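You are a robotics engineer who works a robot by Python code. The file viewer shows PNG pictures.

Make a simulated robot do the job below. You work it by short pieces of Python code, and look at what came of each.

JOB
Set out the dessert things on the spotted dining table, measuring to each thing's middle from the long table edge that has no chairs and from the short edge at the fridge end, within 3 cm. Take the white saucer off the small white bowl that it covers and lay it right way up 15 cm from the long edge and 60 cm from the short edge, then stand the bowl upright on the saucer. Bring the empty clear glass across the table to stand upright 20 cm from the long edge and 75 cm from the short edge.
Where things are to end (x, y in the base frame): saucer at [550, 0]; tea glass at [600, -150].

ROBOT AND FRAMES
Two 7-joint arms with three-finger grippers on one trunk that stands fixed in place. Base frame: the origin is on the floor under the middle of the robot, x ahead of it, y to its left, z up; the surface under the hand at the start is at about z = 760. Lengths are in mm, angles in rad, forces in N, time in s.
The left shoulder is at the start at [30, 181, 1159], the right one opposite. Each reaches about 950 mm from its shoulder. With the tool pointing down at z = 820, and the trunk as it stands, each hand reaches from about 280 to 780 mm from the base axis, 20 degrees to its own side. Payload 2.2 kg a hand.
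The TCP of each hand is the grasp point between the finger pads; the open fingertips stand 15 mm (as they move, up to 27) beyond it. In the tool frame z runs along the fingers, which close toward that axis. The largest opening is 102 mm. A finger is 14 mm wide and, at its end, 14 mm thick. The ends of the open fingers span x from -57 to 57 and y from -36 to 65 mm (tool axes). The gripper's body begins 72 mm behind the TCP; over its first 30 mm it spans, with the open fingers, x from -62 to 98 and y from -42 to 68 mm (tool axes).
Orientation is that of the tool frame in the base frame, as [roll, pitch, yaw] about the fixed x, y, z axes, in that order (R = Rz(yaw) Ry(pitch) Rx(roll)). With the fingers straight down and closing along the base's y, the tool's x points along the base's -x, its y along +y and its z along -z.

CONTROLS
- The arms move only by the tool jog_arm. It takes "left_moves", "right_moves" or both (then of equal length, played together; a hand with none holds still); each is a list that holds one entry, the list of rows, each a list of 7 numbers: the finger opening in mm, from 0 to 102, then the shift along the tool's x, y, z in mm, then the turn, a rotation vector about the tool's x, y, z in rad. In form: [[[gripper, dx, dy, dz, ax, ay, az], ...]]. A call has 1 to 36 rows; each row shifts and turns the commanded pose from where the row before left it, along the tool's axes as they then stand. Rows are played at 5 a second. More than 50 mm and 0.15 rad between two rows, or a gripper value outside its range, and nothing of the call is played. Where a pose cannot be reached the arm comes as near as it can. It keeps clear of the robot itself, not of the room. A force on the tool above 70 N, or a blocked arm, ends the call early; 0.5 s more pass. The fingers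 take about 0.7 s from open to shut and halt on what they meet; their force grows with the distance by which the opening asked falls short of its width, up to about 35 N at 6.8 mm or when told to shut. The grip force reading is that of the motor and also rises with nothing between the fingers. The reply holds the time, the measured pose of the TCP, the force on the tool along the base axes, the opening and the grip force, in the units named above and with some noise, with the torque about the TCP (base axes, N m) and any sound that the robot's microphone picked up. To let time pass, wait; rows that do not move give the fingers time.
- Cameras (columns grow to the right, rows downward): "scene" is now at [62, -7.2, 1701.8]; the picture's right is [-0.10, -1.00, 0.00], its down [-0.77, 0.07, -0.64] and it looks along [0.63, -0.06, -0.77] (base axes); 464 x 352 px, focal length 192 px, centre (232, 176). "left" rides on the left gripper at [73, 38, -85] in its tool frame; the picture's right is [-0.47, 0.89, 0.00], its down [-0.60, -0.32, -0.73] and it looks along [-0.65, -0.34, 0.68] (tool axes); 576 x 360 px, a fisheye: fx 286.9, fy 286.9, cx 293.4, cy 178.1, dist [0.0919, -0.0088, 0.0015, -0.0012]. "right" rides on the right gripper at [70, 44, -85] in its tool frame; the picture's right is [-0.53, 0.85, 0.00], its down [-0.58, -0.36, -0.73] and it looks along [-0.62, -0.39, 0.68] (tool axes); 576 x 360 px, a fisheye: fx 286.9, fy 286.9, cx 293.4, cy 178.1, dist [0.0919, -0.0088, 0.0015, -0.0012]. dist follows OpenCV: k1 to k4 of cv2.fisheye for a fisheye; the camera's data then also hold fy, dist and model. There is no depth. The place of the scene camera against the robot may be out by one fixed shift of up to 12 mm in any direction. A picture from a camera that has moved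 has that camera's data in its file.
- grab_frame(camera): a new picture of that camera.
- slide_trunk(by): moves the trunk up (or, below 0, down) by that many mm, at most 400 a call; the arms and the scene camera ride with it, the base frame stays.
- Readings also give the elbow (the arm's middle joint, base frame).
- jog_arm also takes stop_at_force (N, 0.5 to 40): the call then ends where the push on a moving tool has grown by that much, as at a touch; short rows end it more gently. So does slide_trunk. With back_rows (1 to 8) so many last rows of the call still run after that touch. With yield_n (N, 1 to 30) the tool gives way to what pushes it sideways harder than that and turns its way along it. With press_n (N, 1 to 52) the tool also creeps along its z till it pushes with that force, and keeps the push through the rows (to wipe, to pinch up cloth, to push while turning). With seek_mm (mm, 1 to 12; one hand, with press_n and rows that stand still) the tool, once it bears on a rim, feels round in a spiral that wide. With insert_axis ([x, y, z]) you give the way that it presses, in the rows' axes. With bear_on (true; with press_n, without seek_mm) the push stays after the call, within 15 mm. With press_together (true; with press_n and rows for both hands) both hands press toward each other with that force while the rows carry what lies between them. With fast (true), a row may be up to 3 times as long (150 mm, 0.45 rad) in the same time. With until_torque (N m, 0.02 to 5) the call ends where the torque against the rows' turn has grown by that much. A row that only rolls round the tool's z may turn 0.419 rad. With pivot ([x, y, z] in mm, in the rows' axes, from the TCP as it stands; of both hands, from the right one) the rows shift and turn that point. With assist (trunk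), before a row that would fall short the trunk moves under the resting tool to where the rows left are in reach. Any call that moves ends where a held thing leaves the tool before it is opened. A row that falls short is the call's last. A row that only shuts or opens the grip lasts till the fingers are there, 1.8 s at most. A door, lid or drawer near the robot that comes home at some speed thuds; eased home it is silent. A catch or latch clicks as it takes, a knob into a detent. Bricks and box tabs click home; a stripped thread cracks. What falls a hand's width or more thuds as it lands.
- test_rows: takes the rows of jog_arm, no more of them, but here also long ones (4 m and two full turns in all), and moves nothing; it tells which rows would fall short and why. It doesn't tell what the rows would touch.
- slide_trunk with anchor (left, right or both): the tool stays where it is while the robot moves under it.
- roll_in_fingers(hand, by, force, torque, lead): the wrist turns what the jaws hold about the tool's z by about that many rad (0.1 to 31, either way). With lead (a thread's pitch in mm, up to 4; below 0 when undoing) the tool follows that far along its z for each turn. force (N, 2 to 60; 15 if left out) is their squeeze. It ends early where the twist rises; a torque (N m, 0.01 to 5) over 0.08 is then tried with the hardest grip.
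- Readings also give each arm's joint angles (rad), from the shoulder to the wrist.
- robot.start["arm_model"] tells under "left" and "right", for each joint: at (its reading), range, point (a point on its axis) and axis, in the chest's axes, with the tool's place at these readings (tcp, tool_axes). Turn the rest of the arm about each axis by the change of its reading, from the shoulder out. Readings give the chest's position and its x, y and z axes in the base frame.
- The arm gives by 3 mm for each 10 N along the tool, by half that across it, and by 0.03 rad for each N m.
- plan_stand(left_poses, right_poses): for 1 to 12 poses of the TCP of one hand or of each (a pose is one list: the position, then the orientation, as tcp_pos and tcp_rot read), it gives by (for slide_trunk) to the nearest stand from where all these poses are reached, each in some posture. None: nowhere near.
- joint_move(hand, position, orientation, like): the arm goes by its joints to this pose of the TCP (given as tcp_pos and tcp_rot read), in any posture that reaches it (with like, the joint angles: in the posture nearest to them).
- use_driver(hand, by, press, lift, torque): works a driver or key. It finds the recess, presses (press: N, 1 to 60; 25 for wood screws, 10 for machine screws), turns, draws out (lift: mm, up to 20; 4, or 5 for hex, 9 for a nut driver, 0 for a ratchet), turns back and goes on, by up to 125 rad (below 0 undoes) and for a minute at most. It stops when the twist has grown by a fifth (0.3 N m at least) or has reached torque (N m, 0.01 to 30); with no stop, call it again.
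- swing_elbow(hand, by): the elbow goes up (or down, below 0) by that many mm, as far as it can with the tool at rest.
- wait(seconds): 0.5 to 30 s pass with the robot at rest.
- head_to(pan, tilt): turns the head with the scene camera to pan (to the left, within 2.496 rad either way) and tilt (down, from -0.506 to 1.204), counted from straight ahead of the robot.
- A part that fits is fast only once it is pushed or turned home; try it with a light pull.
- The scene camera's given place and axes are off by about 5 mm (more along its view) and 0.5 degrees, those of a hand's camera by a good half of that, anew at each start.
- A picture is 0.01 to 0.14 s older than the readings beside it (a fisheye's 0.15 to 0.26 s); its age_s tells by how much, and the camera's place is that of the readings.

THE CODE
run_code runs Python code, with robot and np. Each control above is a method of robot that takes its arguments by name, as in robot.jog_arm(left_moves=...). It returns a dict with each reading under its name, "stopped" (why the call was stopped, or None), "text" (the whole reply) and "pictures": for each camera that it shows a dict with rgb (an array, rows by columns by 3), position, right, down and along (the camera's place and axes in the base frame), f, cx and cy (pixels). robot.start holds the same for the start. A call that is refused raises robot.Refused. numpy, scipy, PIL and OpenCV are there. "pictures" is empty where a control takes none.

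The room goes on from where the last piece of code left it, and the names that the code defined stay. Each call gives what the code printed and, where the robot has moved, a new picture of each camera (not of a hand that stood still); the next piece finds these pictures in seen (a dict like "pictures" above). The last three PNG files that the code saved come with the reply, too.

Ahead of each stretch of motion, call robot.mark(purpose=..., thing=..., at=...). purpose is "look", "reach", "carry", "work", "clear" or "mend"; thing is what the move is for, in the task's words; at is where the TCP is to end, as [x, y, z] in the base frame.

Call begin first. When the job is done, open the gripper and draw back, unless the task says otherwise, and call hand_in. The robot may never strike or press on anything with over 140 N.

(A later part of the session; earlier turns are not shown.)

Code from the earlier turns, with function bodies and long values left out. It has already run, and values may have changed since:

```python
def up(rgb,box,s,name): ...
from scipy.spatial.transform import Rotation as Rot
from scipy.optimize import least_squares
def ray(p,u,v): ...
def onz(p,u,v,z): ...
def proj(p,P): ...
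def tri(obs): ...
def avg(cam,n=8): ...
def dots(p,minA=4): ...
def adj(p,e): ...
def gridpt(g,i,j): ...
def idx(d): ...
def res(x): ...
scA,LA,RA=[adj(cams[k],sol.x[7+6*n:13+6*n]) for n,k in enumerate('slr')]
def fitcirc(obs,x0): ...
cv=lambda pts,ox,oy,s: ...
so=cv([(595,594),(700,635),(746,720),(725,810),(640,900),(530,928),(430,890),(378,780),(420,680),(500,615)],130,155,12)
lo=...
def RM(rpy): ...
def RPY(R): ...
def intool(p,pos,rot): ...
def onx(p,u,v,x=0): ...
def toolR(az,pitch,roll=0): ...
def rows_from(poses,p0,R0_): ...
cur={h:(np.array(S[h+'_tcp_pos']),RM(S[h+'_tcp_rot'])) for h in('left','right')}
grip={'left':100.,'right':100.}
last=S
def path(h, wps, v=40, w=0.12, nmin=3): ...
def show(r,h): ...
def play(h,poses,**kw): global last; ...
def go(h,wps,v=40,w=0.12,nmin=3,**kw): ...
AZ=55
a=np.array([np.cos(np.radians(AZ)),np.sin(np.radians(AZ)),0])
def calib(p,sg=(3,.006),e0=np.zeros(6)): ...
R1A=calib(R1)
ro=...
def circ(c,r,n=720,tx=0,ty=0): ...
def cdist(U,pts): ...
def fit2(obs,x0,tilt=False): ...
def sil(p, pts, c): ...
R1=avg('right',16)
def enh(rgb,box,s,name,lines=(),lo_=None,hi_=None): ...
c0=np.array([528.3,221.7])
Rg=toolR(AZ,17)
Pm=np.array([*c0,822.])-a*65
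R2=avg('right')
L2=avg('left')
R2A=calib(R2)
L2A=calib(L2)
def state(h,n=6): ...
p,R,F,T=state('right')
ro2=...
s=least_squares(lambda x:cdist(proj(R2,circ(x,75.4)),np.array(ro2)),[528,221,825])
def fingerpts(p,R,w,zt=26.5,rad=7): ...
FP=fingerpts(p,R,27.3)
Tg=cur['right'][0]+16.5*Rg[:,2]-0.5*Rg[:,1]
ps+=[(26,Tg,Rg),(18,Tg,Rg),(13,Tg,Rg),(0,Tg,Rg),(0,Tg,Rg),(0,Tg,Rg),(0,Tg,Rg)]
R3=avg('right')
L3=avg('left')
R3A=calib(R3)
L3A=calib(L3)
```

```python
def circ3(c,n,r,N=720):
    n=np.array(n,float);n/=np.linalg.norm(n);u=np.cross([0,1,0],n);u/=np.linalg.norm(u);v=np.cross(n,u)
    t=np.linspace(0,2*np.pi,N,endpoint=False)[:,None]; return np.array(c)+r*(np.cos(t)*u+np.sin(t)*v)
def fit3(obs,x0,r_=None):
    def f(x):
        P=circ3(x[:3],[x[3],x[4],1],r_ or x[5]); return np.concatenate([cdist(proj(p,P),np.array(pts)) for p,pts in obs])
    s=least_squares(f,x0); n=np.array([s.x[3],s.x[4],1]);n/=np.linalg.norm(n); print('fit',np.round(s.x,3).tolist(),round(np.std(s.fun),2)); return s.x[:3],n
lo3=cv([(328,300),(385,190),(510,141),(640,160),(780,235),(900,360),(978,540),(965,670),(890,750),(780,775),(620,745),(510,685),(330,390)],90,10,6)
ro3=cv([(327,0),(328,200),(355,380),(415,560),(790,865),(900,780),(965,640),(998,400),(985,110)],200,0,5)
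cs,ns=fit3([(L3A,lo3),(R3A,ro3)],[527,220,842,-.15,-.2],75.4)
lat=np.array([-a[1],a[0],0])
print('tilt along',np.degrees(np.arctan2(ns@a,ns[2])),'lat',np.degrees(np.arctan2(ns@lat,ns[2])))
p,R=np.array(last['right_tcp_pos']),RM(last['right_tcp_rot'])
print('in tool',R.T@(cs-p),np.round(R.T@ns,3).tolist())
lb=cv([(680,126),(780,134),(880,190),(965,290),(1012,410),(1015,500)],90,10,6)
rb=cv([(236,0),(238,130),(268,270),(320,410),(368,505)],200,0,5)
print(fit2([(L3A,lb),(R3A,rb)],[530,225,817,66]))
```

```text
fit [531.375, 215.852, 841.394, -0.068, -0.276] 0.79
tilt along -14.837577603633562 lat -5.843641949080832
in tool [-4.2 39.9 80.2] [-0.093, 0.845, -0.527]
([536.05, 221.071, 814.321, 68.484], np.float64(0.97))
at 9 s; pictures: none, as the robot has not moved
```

```python
def rmin(u,v):
    u=np.array(u,float)/np.linalg.norm(u);v=np.array(v,float)/np.linalg.norm(v);ax=np.cross(u,v);s=np.linalg.norm(ax)
    return Rot.from_rotvec(ax/max(s,1e-12)*np.arctan2(s,u@v)).as_matrix()
cs_t=R.T@(cs-p); ns_t=R.T@ns
Rl=rmin(Rg@ns_t,[0,0,1])@Rg
pinch_t=np.array([0,3,22.])
pin=cur['right'][0]+Rg@pinch_t
Tplace=np.array([550,0,782.])-Rl@cs_t
robot.mark(purpose='carry',thing='white saucer',at=[float(x) for x in Tplace])
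Tl=pin+np.array([0,-8,45])-Rl@pinch_t
r=go('right',[(0,Tl,Rl)],v=12,w=0.06)
R4=avg('right');L4=avg('left');R4A=calib(R4);L4A=calib(L4)
p,R=np.array(last['right_tcp_pos']),RM(last['right_tcp_rot'])
enh(R4['rgb'],(200,0,400,200),5,'a.png',[(proj(R4A,circ3(p+R@cs_t,R@ns_t,75.4,180)),(255,0,0))],0,200)
enh(L4['rgb'],(90,10,280,170),6,'b.png',[(proj(L4A,circ3(p+R@cs_t,R@ns_t,75.4,180)),(255,0,0))],0,200)
```

```text
err [-0.1 -2.1  1.8] [0.001, -0.0, 0.001]
t 10.9 stopped None pos [478.2, 138.9, 876.6] rot [2.128, 0.093, 2.544] F [0.5, 0.5, -1.4] T [-0.09, 0.04, 0.0] open 5.0 gf 34.5
  | right joints allow a turn about the tool's z of: [4.887, -1.222]
calib 12 [ 4.   0.7 -0.8] [0.0009, 0.0001, -0.0007] 0.29
calib 41 [-2.9  0.6  4.1] [-0.0042, 0.0026, -0.0019] 0.38
at 11 s; pictures: scene, right, a.png, b.png
```

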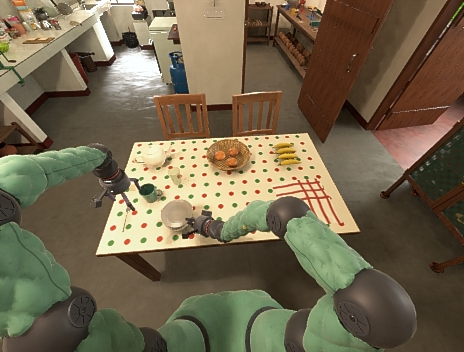

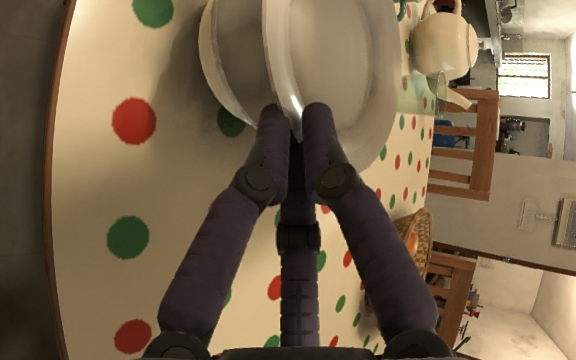

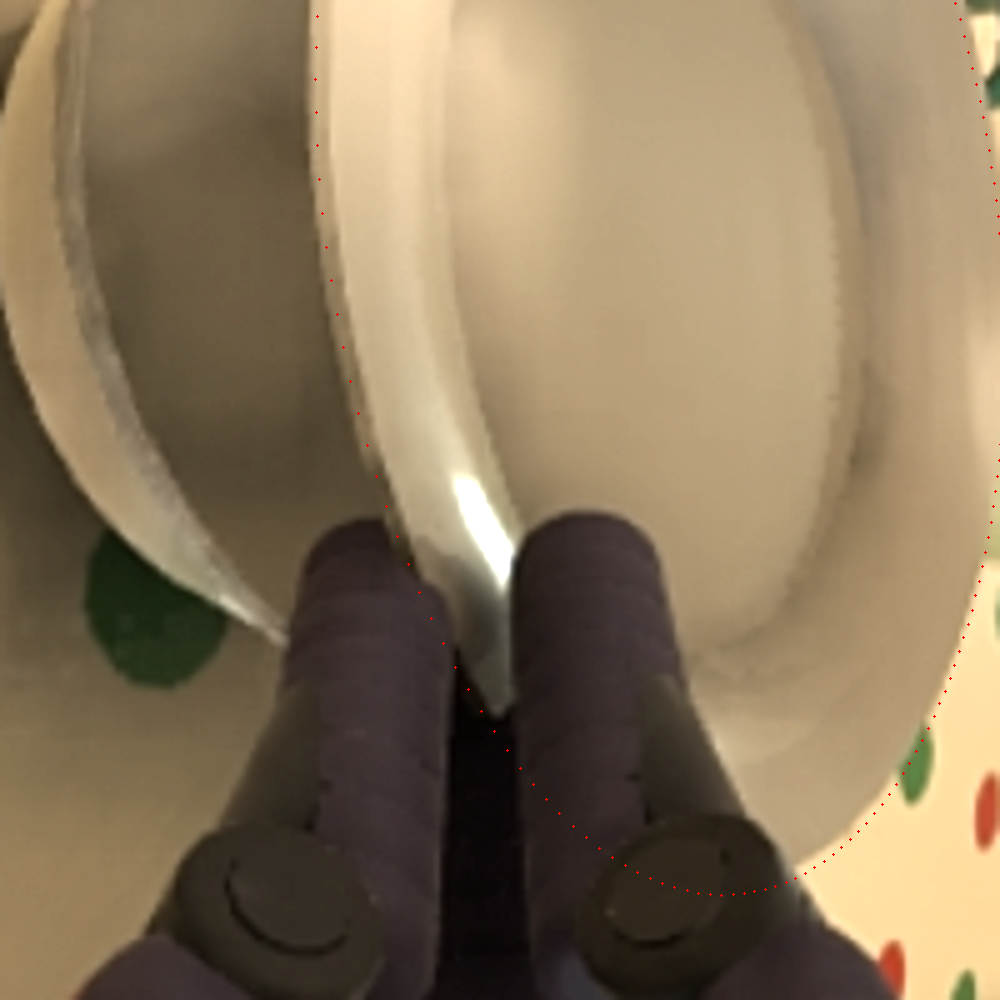

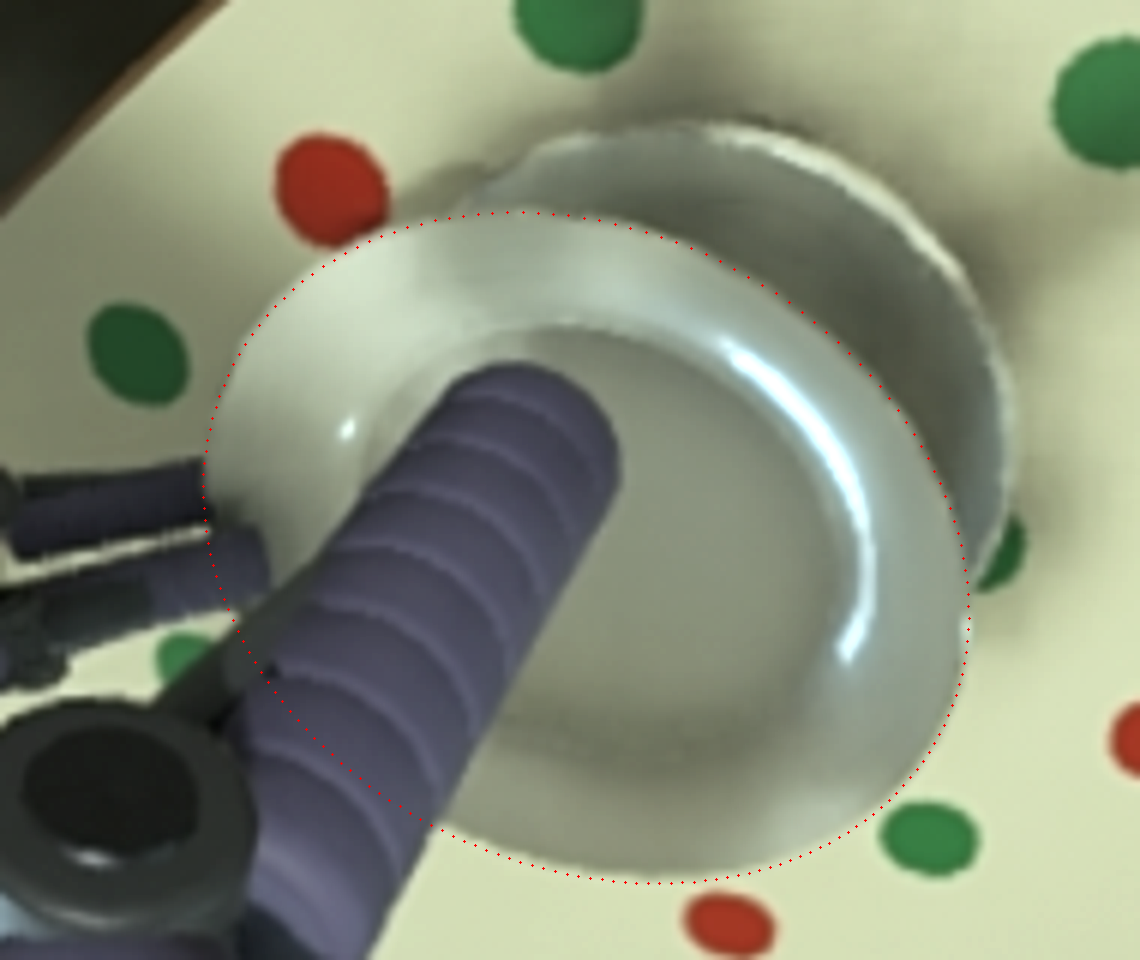

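```python
FPt=fingerpts(np.zeros(3),np.eye(3),8)
print('lowest finger below rim plane',((FPt-cs_t)@ns_t).min())
Rp=Rot.from_rotvec(lat*np.radians(3)).as_matrix()@Rl
print('n',np.round(Rp@ns_t,3).tolist(),'lowest finger vs centre',((FPt-cs_t)@Rp.T)[:,2].min())
T1=np.array([545,70,862.])-Rl@cs_t
T2=np.array([551,2,802.])-Rp@cs_t
r=go('right',[(0,T1,Rl),(0,T2,Rp)],v=25,w=0.06)
R5=avg('right');L5=avg('left');R5A=calib(R5);L5A=calib(L5)
p,R=np.array(last['right_tcp_pos']),RM(last['right_tcp_rot'])
print('centre',p+R@cs_t)
enh(R5['rgb'],(200,0,400,200),4,'a.png',[(proj(R5A,circ3(p+R@cs_t,R@ns_t,75.4,180)),(255,0,0))],0,200)
enh(L5['rgb'],(30,10,280,200),5,'b.png',[(proj(L5A,circ3(p+R@cs_t,R@ns_t,75.4,90)),(255,0,0))],0,200)
```

```text
lowest finger below rim plane -17.239965534295674
n [0.03, 0.043, 0.999] lowest finger vs centre -13.372285513943472
err [-0.5 -1.   2.2] [0.001, -0.003, 0.006]
t 13.8 stopped None pos [496.5, -69.4, 817.0] rot [2.179, 0.094, 2.554] F [-0.2, -0.3, -0.6] T [-0.06, 0.09, 0.02] open 5.0 gf 34.8
  | right joints allow a turn about the tool's z of: [5.061, -1.571]
calib 9 [ 3.   1.1 -2.4] [0.0006, 0.0029, 0.0021] 0.5
calib 45 [-2.7  1.2  4.1] [-0.0048, 0.0027, -0.0026] 0.39
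centre [550.1   1.4 804.4]
at 14 s; pictures: scene, right, a.png, b.png
```

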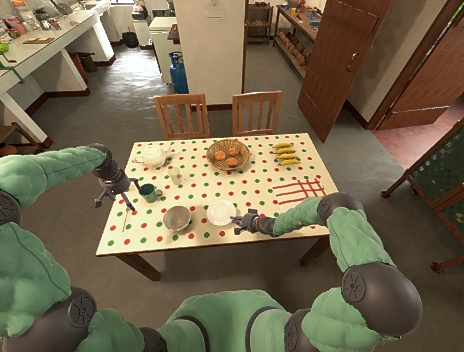

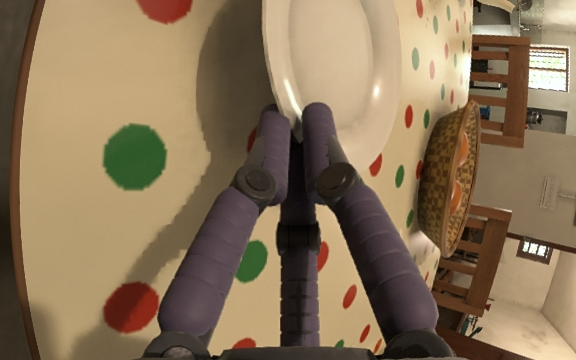

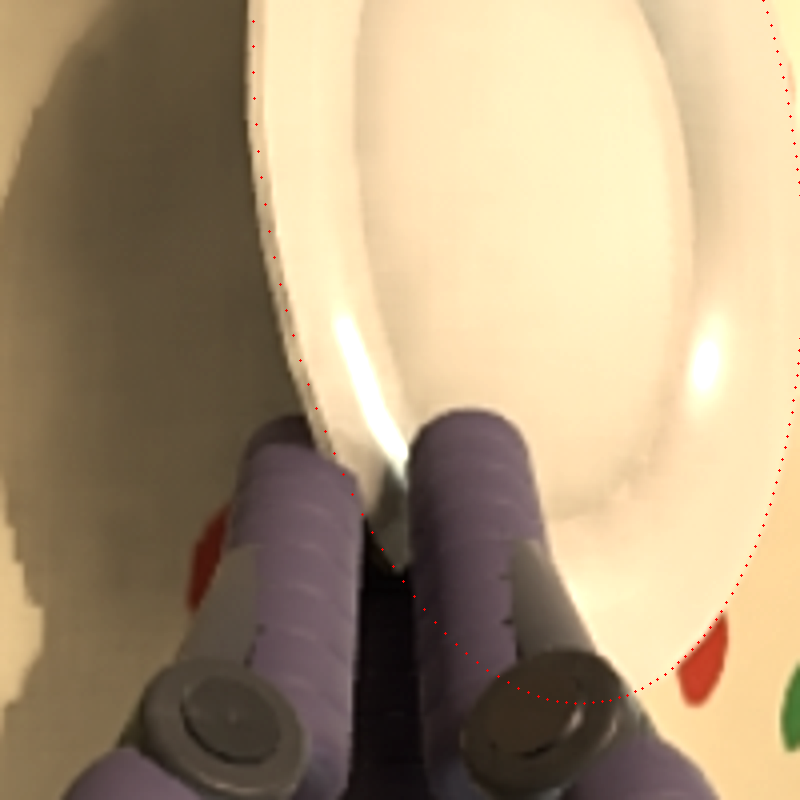

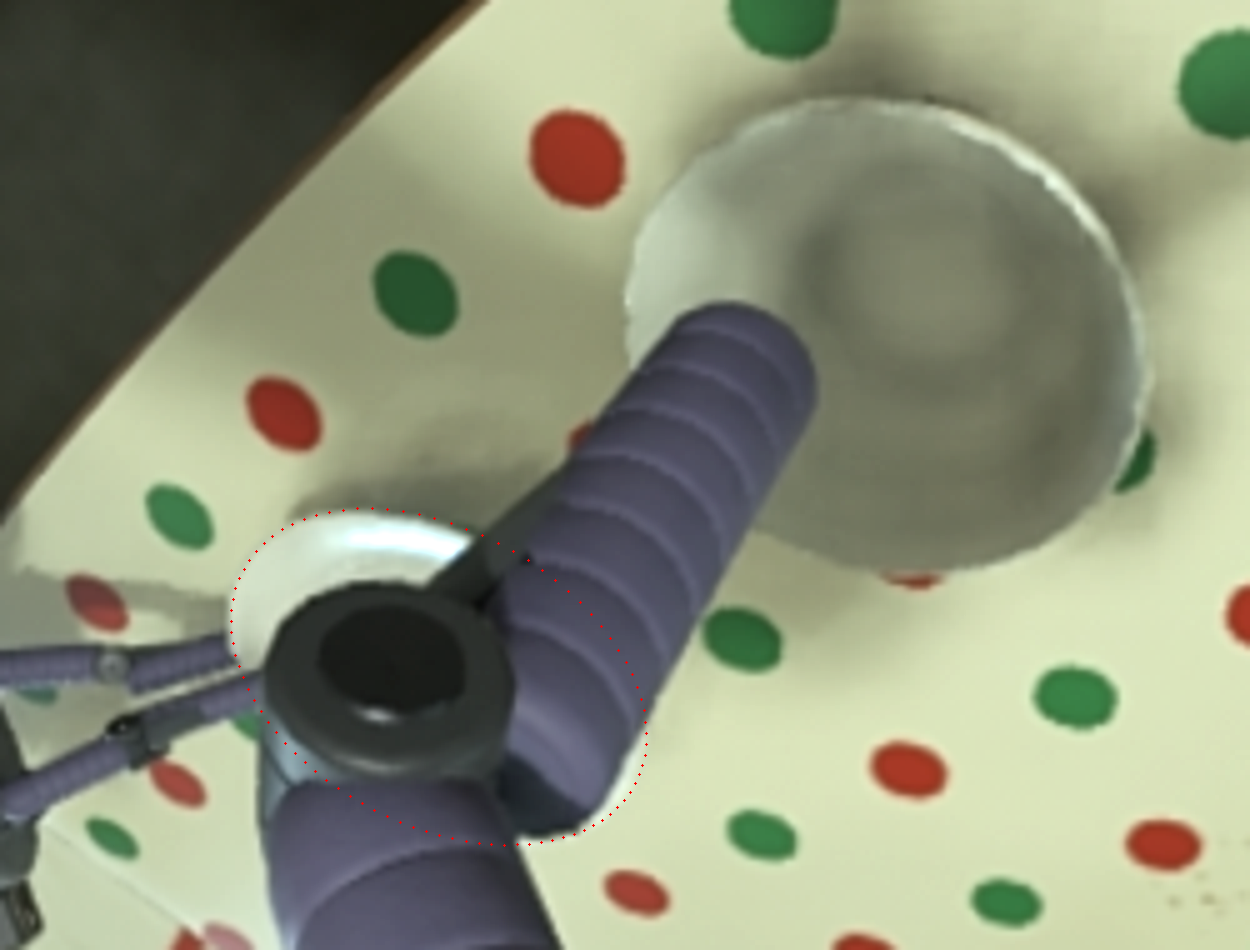

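```python
def down(h,steps,f,g=None):
    p0,R_=cur[h]; z=np.cumsum(steps)
    return play(h,[(grip[h] if g is None else g,p0-np.array([0,0,d]),R_) for d in z],stop_at_force=f)
r=down('right',[4,4,3,3]+[1.5]*12,2.0)
p,R=np.array(last['right_tcp_pos']),RM(last['right_tcp_rot'])
print('centre',p+R@cs_t,'lowest finger',(p+FPt@R.T)[:,2].min())
R6=avg('right');R6A=calib(R6)
enh(R6['rgb'],(170,0,420,200),5,'a.png',[(proj(R6A,circ3(p+R@cs_t,R@ns_t,75.4,180)),(255,0,0))],0,230)
```

```text
t 17.8 stopped stopped in row 16 (right hand): the force on the tool changed by as much as was asked; the commanded pose now lies on the row's line, as far along as the tool got pos [497.0, -69.8, 787.3] rot [2.176, 0.093, 2.55] F [0.4, 0.1, -0.5] T [-0.04, -0.01, -0.03] open 5.0 gf 34.8
  | right joints allow a turn about the tool's z of: [5.061, -1.571]
  | stopped in row 16 (right hand): the force on the tool changed by as much as was asked; the commanded pose now lies on the row's line, as far along as the tool got
centre [550.9   0.8 775. ] lowest finger 761.1684455388121
calib 6 [ 3.2  3.  -1.2] [-0.0026, 0.0044, -0.0062] 0.56
at 18 s; pictures: scene, right, a.png
```

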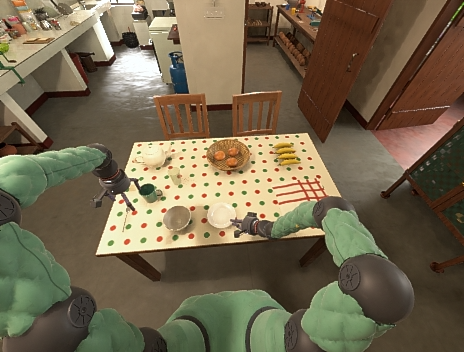

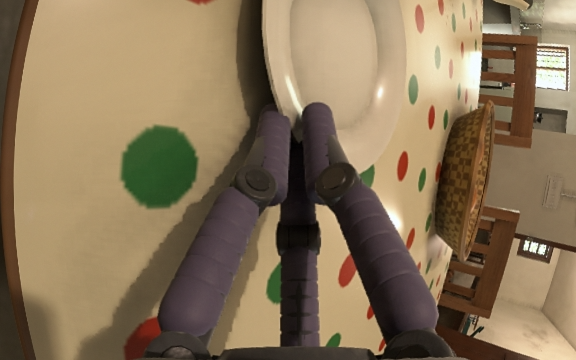

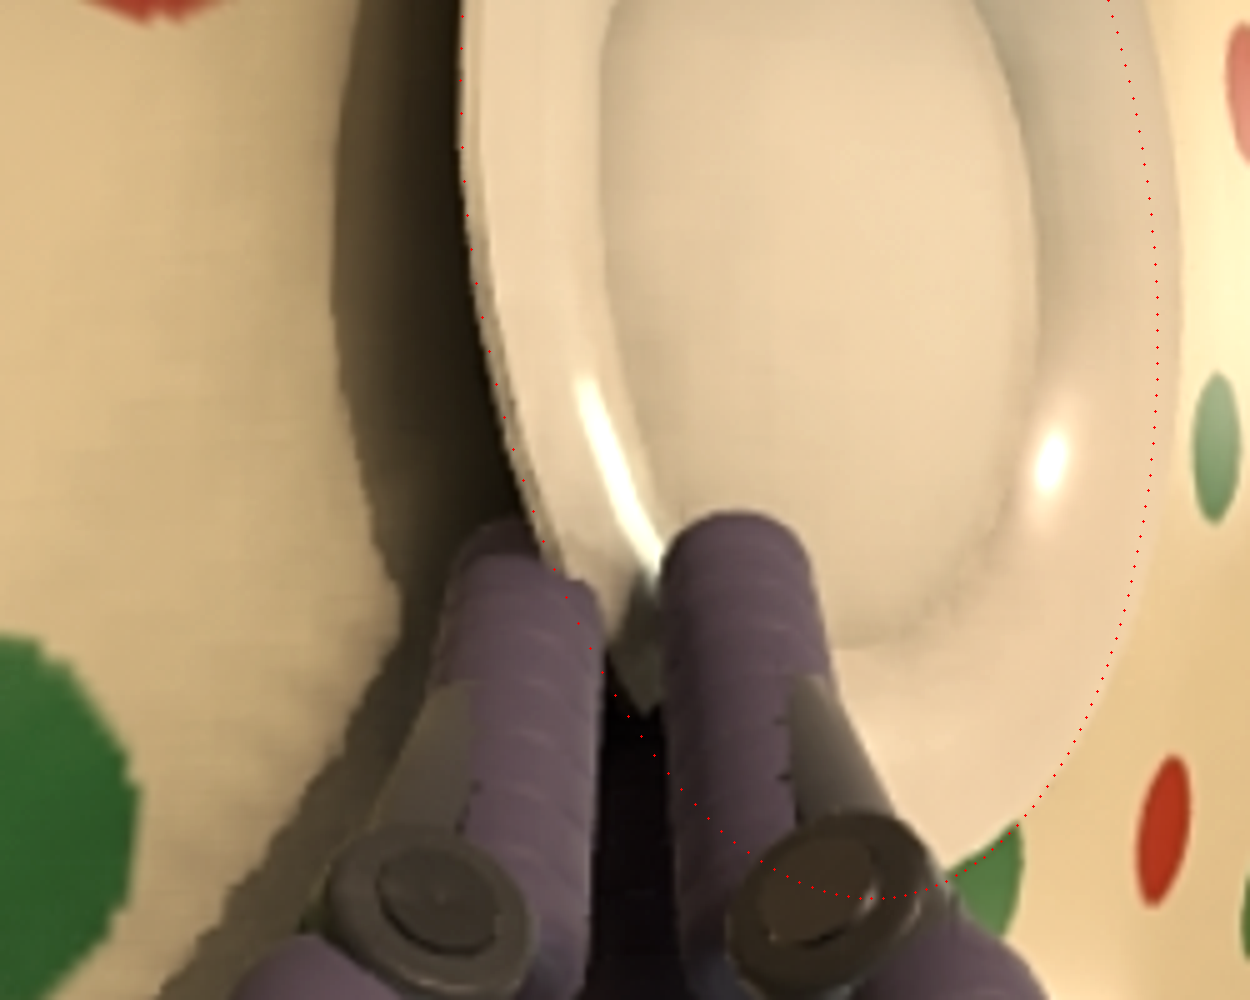

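```python
p0,R_=cur['right']
park=np.array([440,-340,960.])
robot.mark(purpose='clear',thing='white saucer',at=[float(x) for x in park])
Z=np.array([0,0,1.])
ps=[(17,p0+1*Z,R_),(17,p0+2*Z,R_),(17,p0+2.3*Z,R_),(17,p0+2.5*Z-1*a,R_),(17,p0+3*Z-4*a,R_),(17,p0+4*Z-10*a,R_),(17,p0+6*Z-19*a,R_),(17,p0+12*Z-32*a,R_)]
sv=cur['right'];cur['right']=(ps[-1][1],R_);grip['right']=17
ps2=path('right',[(60,park,toolR(35,45))],v=40);cur['right']=sv
print(robot.test_rows(right_moves=[rows_from(ps+ps2,*cur['right'])])['text'])
r=play('right',ps+ps2)
s2=avg('scene');L6=avg('left');s2A=calib(s2,(9,.009));L6A=calib(L6)
enh(s2['rgb'],(150,190,250,245),12,'a.png',[(proj(s2A,circ([550,0,777],75.4,90)),(255,0,0)),(proj(s2A,circ([531,225,817],67,90)),(0,0,255))])
lb=cv([(850,95),(960,115),(1060,180),(1130,280),(1153,380),(1120,480),(1040,550),(930,574),(820,558),(632,370),(624,300),(650,210),(740,128)],30,10,5)
rb4=cv([(66,0),(54,130),(68,280),(110,430),(175,545),(230,610),(280,642)],200,0,5)
print(fit2([(L5A,lb),(R4A,rb4)],[530,225,817,66]))
```

```text
every row is in reach
err [-1.2  0.1  0.8] [-0.004, 0.002, -0.001]
t 22.6 stopped None pos [438.8, -339.9, 960.8] rot [2.36, 0.002, 2.181] F [0.1, 0.3, 0.5] T [0.0, -0.01, 0.01] open 56.5 gf 0.0
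  | right joints allow a turn about the tool's z of: [4.014, -2.443]
calib 43 [  1.1   1.  -12.5] [-0.0027, 0.0039, 0.0018] 0.28
calib 46 [-2.2  1.5  4.8] [-0.0047, 0.0016, -0.0021] 0.34
([534.699, 221.965, 814.945, 68.226], np.float64(0.58))
at 23 s; pictures: scene, right, a.png
```

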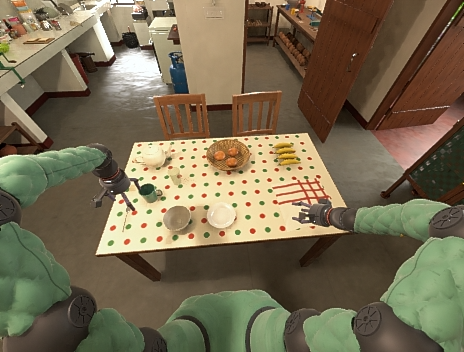

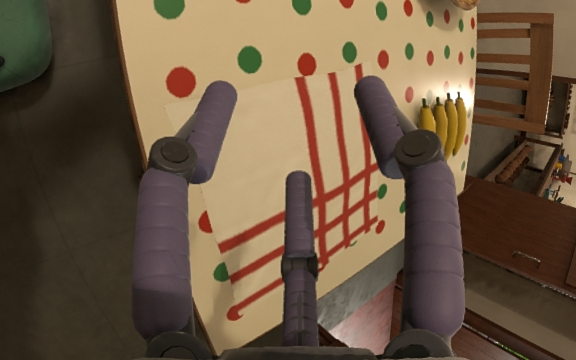

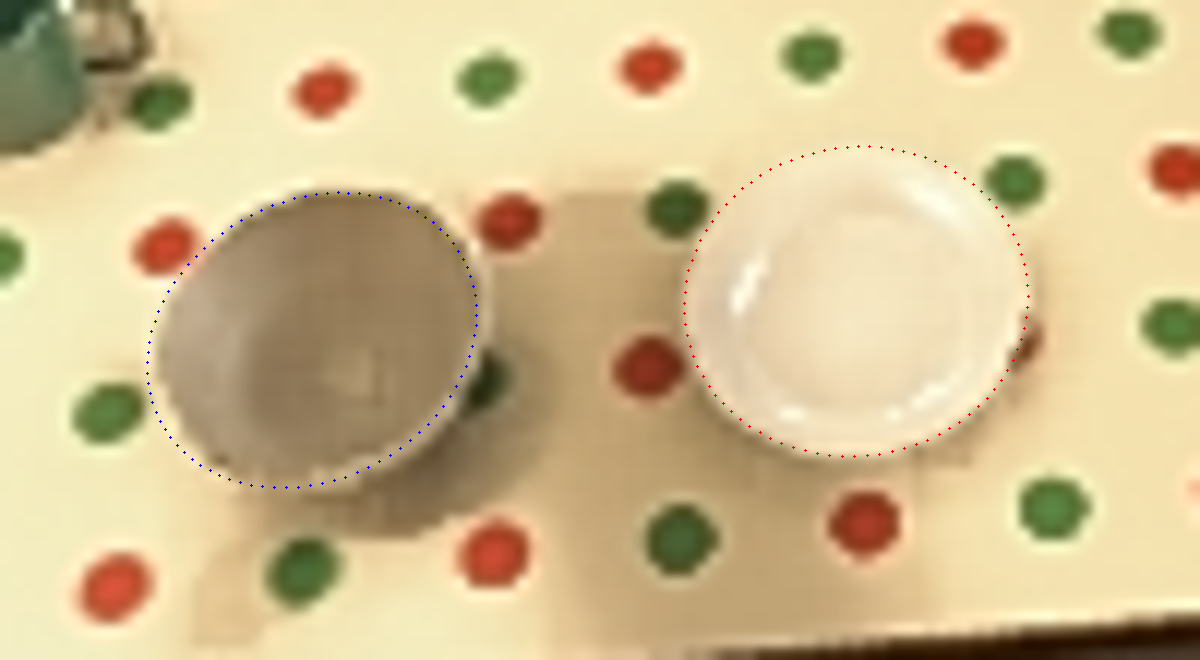

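```python
cb=np.array([534,222,815.5]);AZb=-35
ab=np.array([np.cos(np.radians(AZb)),np.sin(np.radians(AZb)),0])
Rb=toolR(AZb,68,-120); eC=Rb@np.array([-.866,-.5,0])
rimpt=cb-ab*66
Tb=rimpt-4.5*Rb[:,2]-2.5*eC
print(Tb,eC)
robot.mark(purpose='reach',thing='small white bowl',at=[float(x) for x in Tb])
ps=path('left',[(50,Tb-100*Rb[:,2],Rb),(46,Tb-42*Rb[:,2],Rb)],v=35)
print(robot.test_rows(left_moves=[rows_from(ps,*cur['left'])])['text'])
r=play('left',ps)
L7=avg('left');L7A=calib(L7)
p,R=np.array(last['left_tcp_pos']),RM(last['left_tcp_rot'])
enh(L7['rgb'],(140,0,450,220),4,'a.png',[(proj(L7A,circ(cb,68,180)),(255,0,0)),(proj(L7,circ(cb,68,180)),(0,0,255)),(proj(L7,fingerpts(p,R,46)),(0,255,0))])
```

```text
[476.7 262.2 818.7] [ 0.8 -0.5  0.4]
every row is in reach
err [-2.  -1.5  3.2] [-0.001, -0.001, 0.003]
t 25.9 stopped None pos [461.8, 269.7, 860.9] rot [-2.941, 0.331, 3.091] F [0.3, 0.6, 0.0] T [0.01, 0.01, -0.01] open 43.0 gf 0.1
  | left joints allow a turn about the tool's z of: [2.269, -6.109]
calib 18 [-3.6  1.5  3.4] [-0.0036, 0.0049, -0.0059] 0.51
at 26 s; pictures: scene, left, a.png
```

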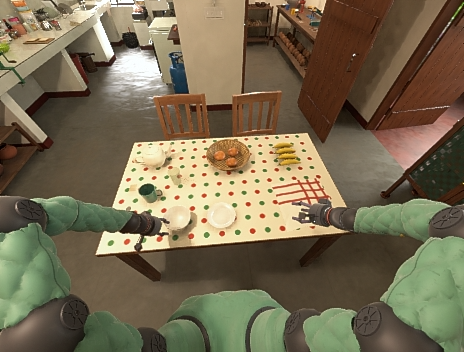

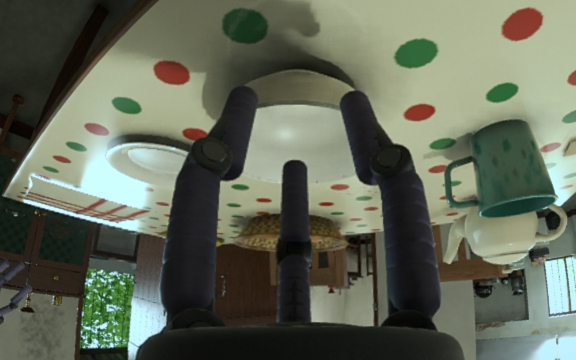

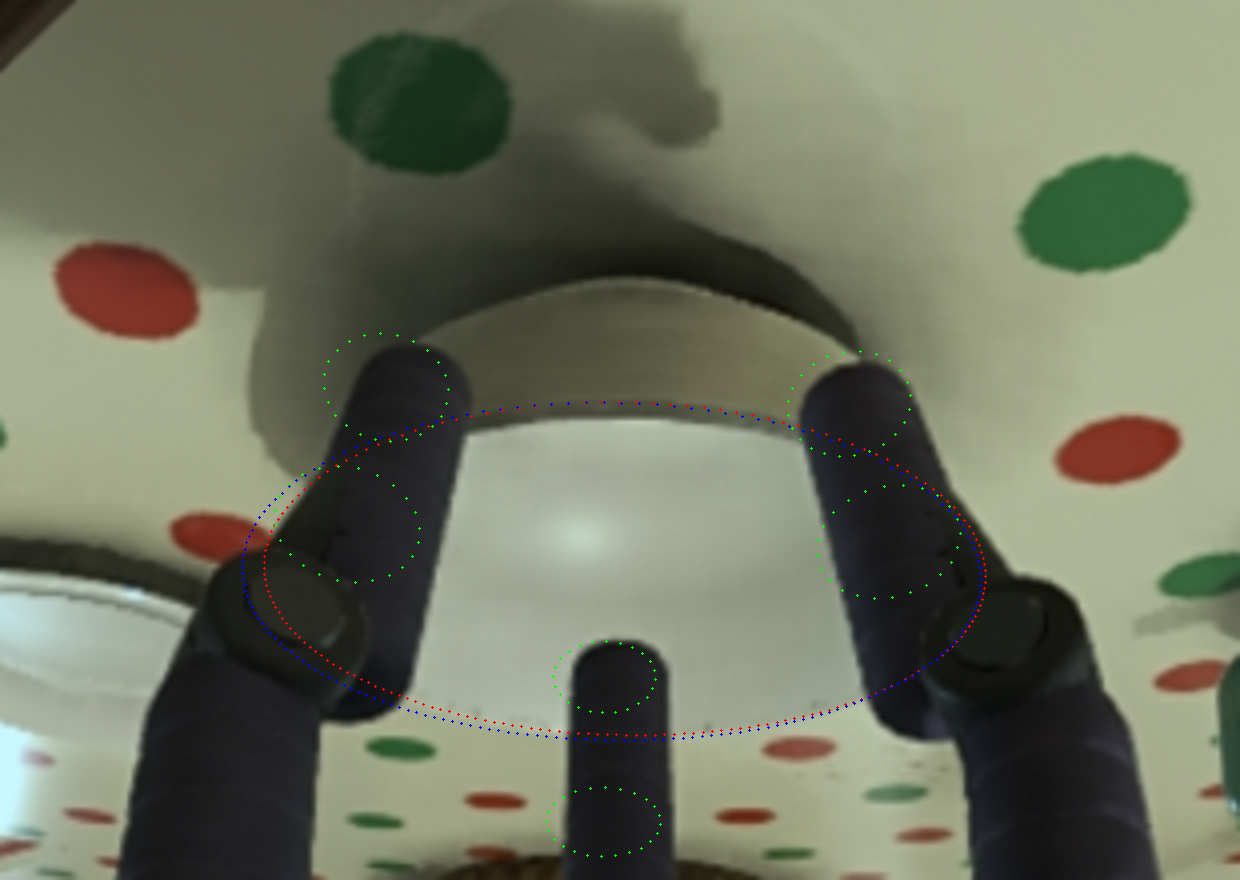

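```python
Tb2=Tb+np.array([1.8,1.3,-2.])
ps=path('left',[(30,Tb2,Rb)],v=12)
ps+=[(22,Tb2,Rb),(15,Tb2,Rb),(0,Tb2,Rb),(0,Tb2,Rb),(0,Tb2,Rb),(0,Tb2,Rb)]
r=play('left',ps)
L8=avg('left');L8A=calib(L8);s3=avg('scene');s3A=calib(s3,(9,.009))
enh(L8['rgb'],(140,30,450,250),4,'a.png',[(proj(L8A,circ(cb,68,180)),(255,0,0))])
enh(s3['rgb'],(150,190,250,245),12,'b.png',[(proj(s3A,circ(cb,68,90)),(0,0,255))])
```

```text
err [-1.1 -1.   3.8] [0.001, -0.002, 0.002]
t 29.6 stopped None pos [477.4, 262.5, 820.5] rot [-2.943, 0.332, 3.089] F [-0.5, -0.4, 0.4] T [0.03, 0.02, -0.03] open 4.8 gf 34.6
  | left joints allow a turn about the tool's z of: [2.269, -6.283]
calib 10 [-3.1  3.2  4.3] [-0.0048, 0.0011, -0.0036] 0.71
calib 40 [  1.3  -0.  -13. ] [-0.002, 0.0038, 0.0023] 0.31
at 30 s; pictures: scene, left, a.png, b.png
```

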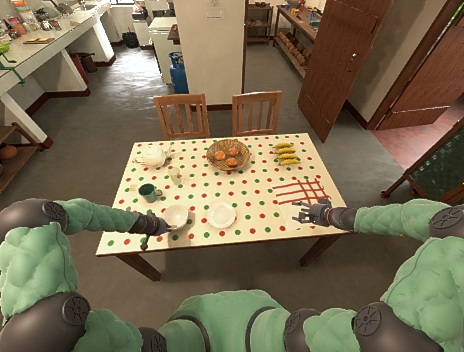

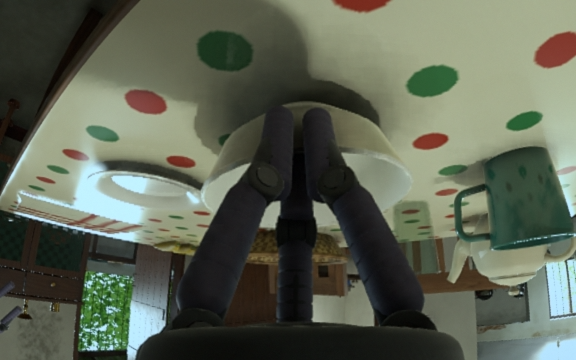

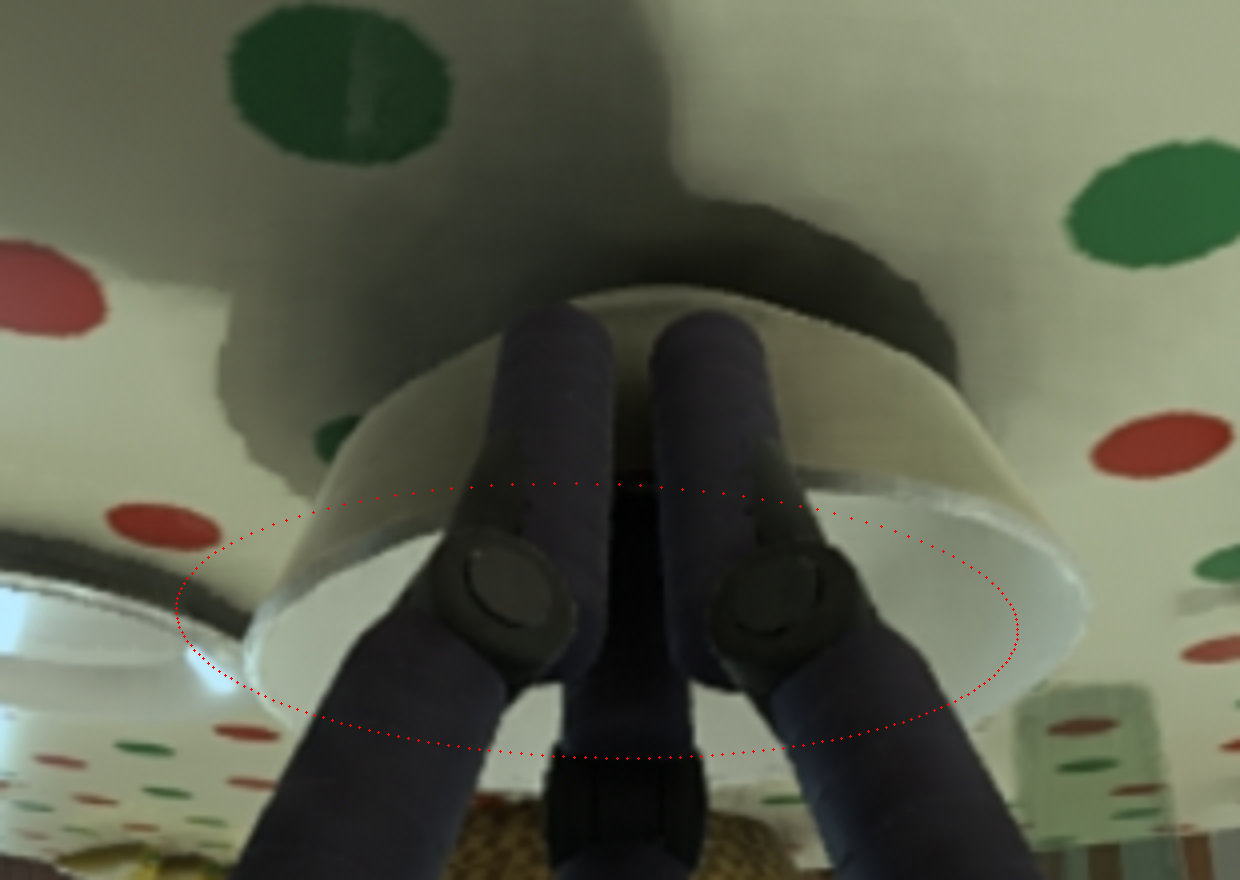

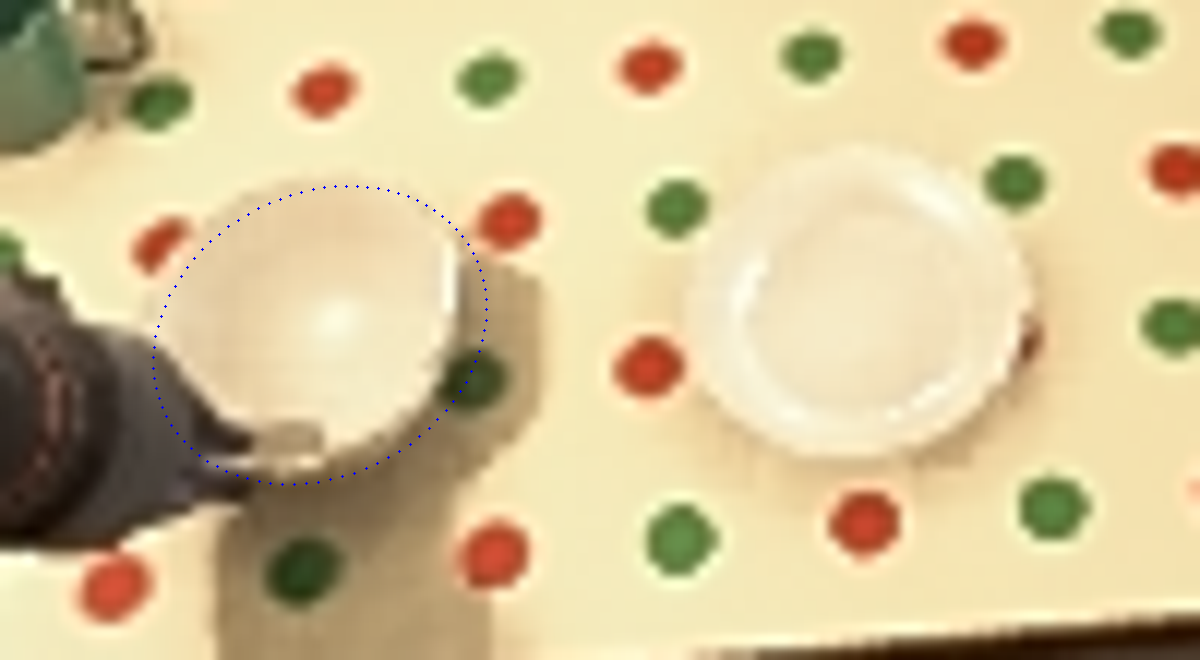

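```python
lb8=cv([(440,512),(350,548),(280,592),(243,655),(270,722),(500,790),(730,790),(985,725),(1060,665),(1090,600),(1050,540),(950,487),(810,466),(635,470)],140,30,4)
sb3=cv([(330,172),(420,198),(459,270),(440,360),(380,432),(310,467),(230,468),(145,320),(185,235),(250,188)],150,190,12)
cb2,nb=fit3([(L8A,lb8),(s3A,sb3)],[540,232,817,0,0],68.)
print(np.round(nb,3).tolist(),np.degrees(np.arccos(nb[2])))
enh(L8['rgb'],(140,30,450,250),4,'a.png',[(proj(L8A,circ3(cb2,nb,68,180)),(255,0,0))])
enh(s3['rgb'],(150,190,250,245),12,'b.png',[(proj(s3A,circ3(cb2,nb,68,90)),(0,0,255)),(proj(s3A,circ([550,-1,777],75.4,90)),(255,0,0))],120,255)
```

```text
fit [539.579, 232.728, 819.106, -0.025, 0.109] 0.57
[-0.025, 0.109, 0.994] 6.404841443406519
at 30 s; pictures: a.png, b.png
```

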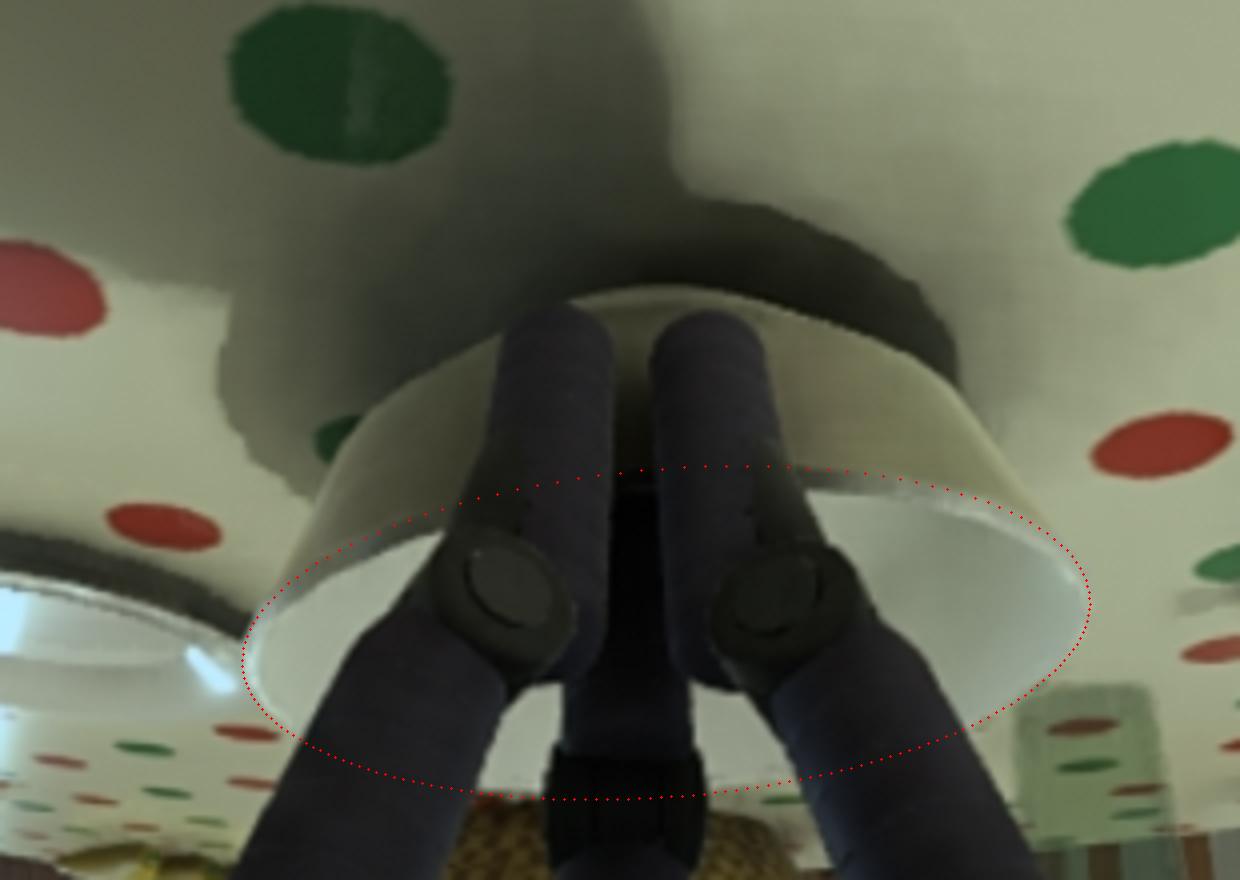

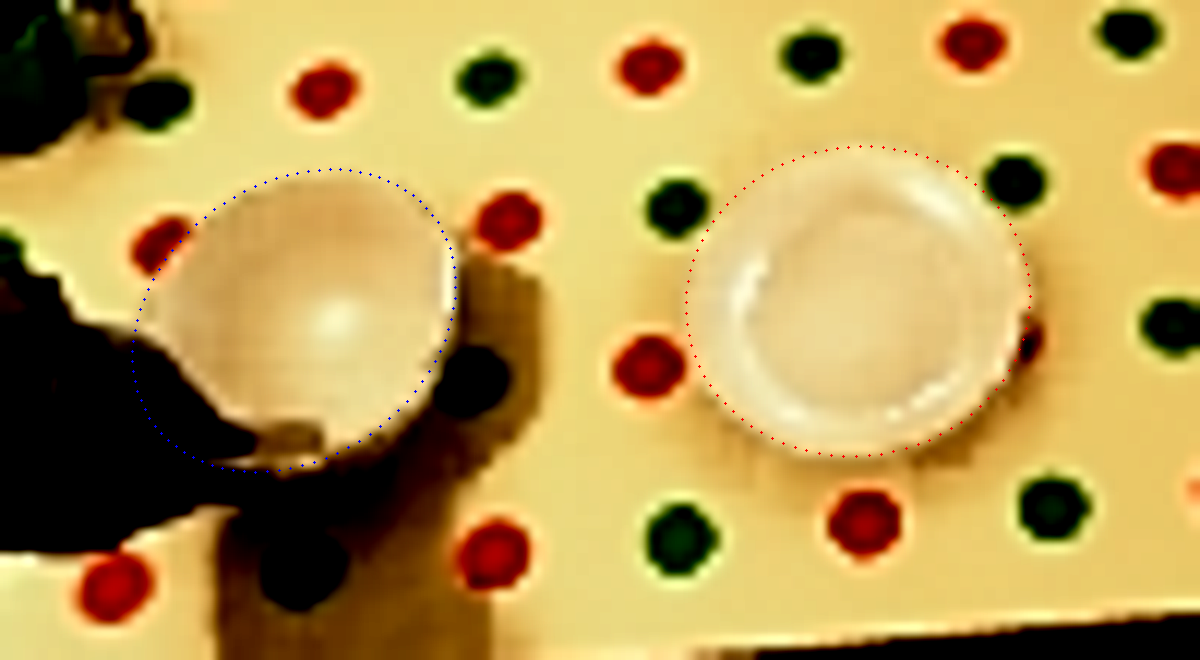

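```python
p,R=np.array(last['left_tcp_pos']),RM(last['left_tcp_rot'])
cb_t=R.T@(cb2-p); nb_t=R.T@nb
Rbl=rmin(Rb@nb_t,Z)@Rb
T=lambda c:np.array(c,float)-Rbl@cb_t
robot.mark(purpose='carry',thing='small white bowl',at=[float(x) for x in T([550,-1,820])])
ps=path('left',[(0,T([540,222,856]),Rbl),(0,T([545,130,868]),Rbl),(0,T([550,25,860]),Rbl),(0,T([551,0,836]),Rbl)],v=25,w=0.06)
print(robot.test_rows(left_moves=[rows_from(ps,*cur['left'])])['text'])
r=play('left',ps)
L9=avg('left');L9A=calib(L9);s4=avg('scene');s4A=calib(s4,(9,.009))
p,R=np.array(last['left_tcp_pos']),RM(last['left_tcp_rot']);print(p+R@cb_t)
enh(L9['rgb'],(140,30,450,250),4,'a.png',[(proj(L9A,circ3(p+R@cb_t,R@nb_t,68,180)),(255,0,0)),(proj(L9A,circ([550,-1,777],75.4,180)),(0,0,255))])
enh(s4['rgb'],(170,185,270,245),12,'b.png',[(proj(s4A,circ3(p+R@cb_t,R@nb_t,68,90)),(255,0,0)),(proj(s4A,circ([550,-1,777],75.4,90)),(0,0,255))])
```

```text
every row is in reach
err [0.2 0.9 2.7] [0.002, 0.001, 0.002]
t 33.3 stopped None pos [489.2, 30.4, 844.9] rot [-3.057, 0.298, 3.054] F [0.7, -1.2, -1.2] T [0.06, 0.08, -0.01] open 4.8 gf 34.8
  | left joints allow a turn about the tool's z of: [1.745, -5.411]
calib 19 [-4.   4.   6.5] [-0.0036, 0.0003, -0.0044] 0.72
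calib 33 [  1.6   1.6 -12.1] [-0.0027, 0.0043, 0.001] 0.26
[551.3   1.1 838.6]
at 33 s; pictures: scene, left, a.png, b.png
```

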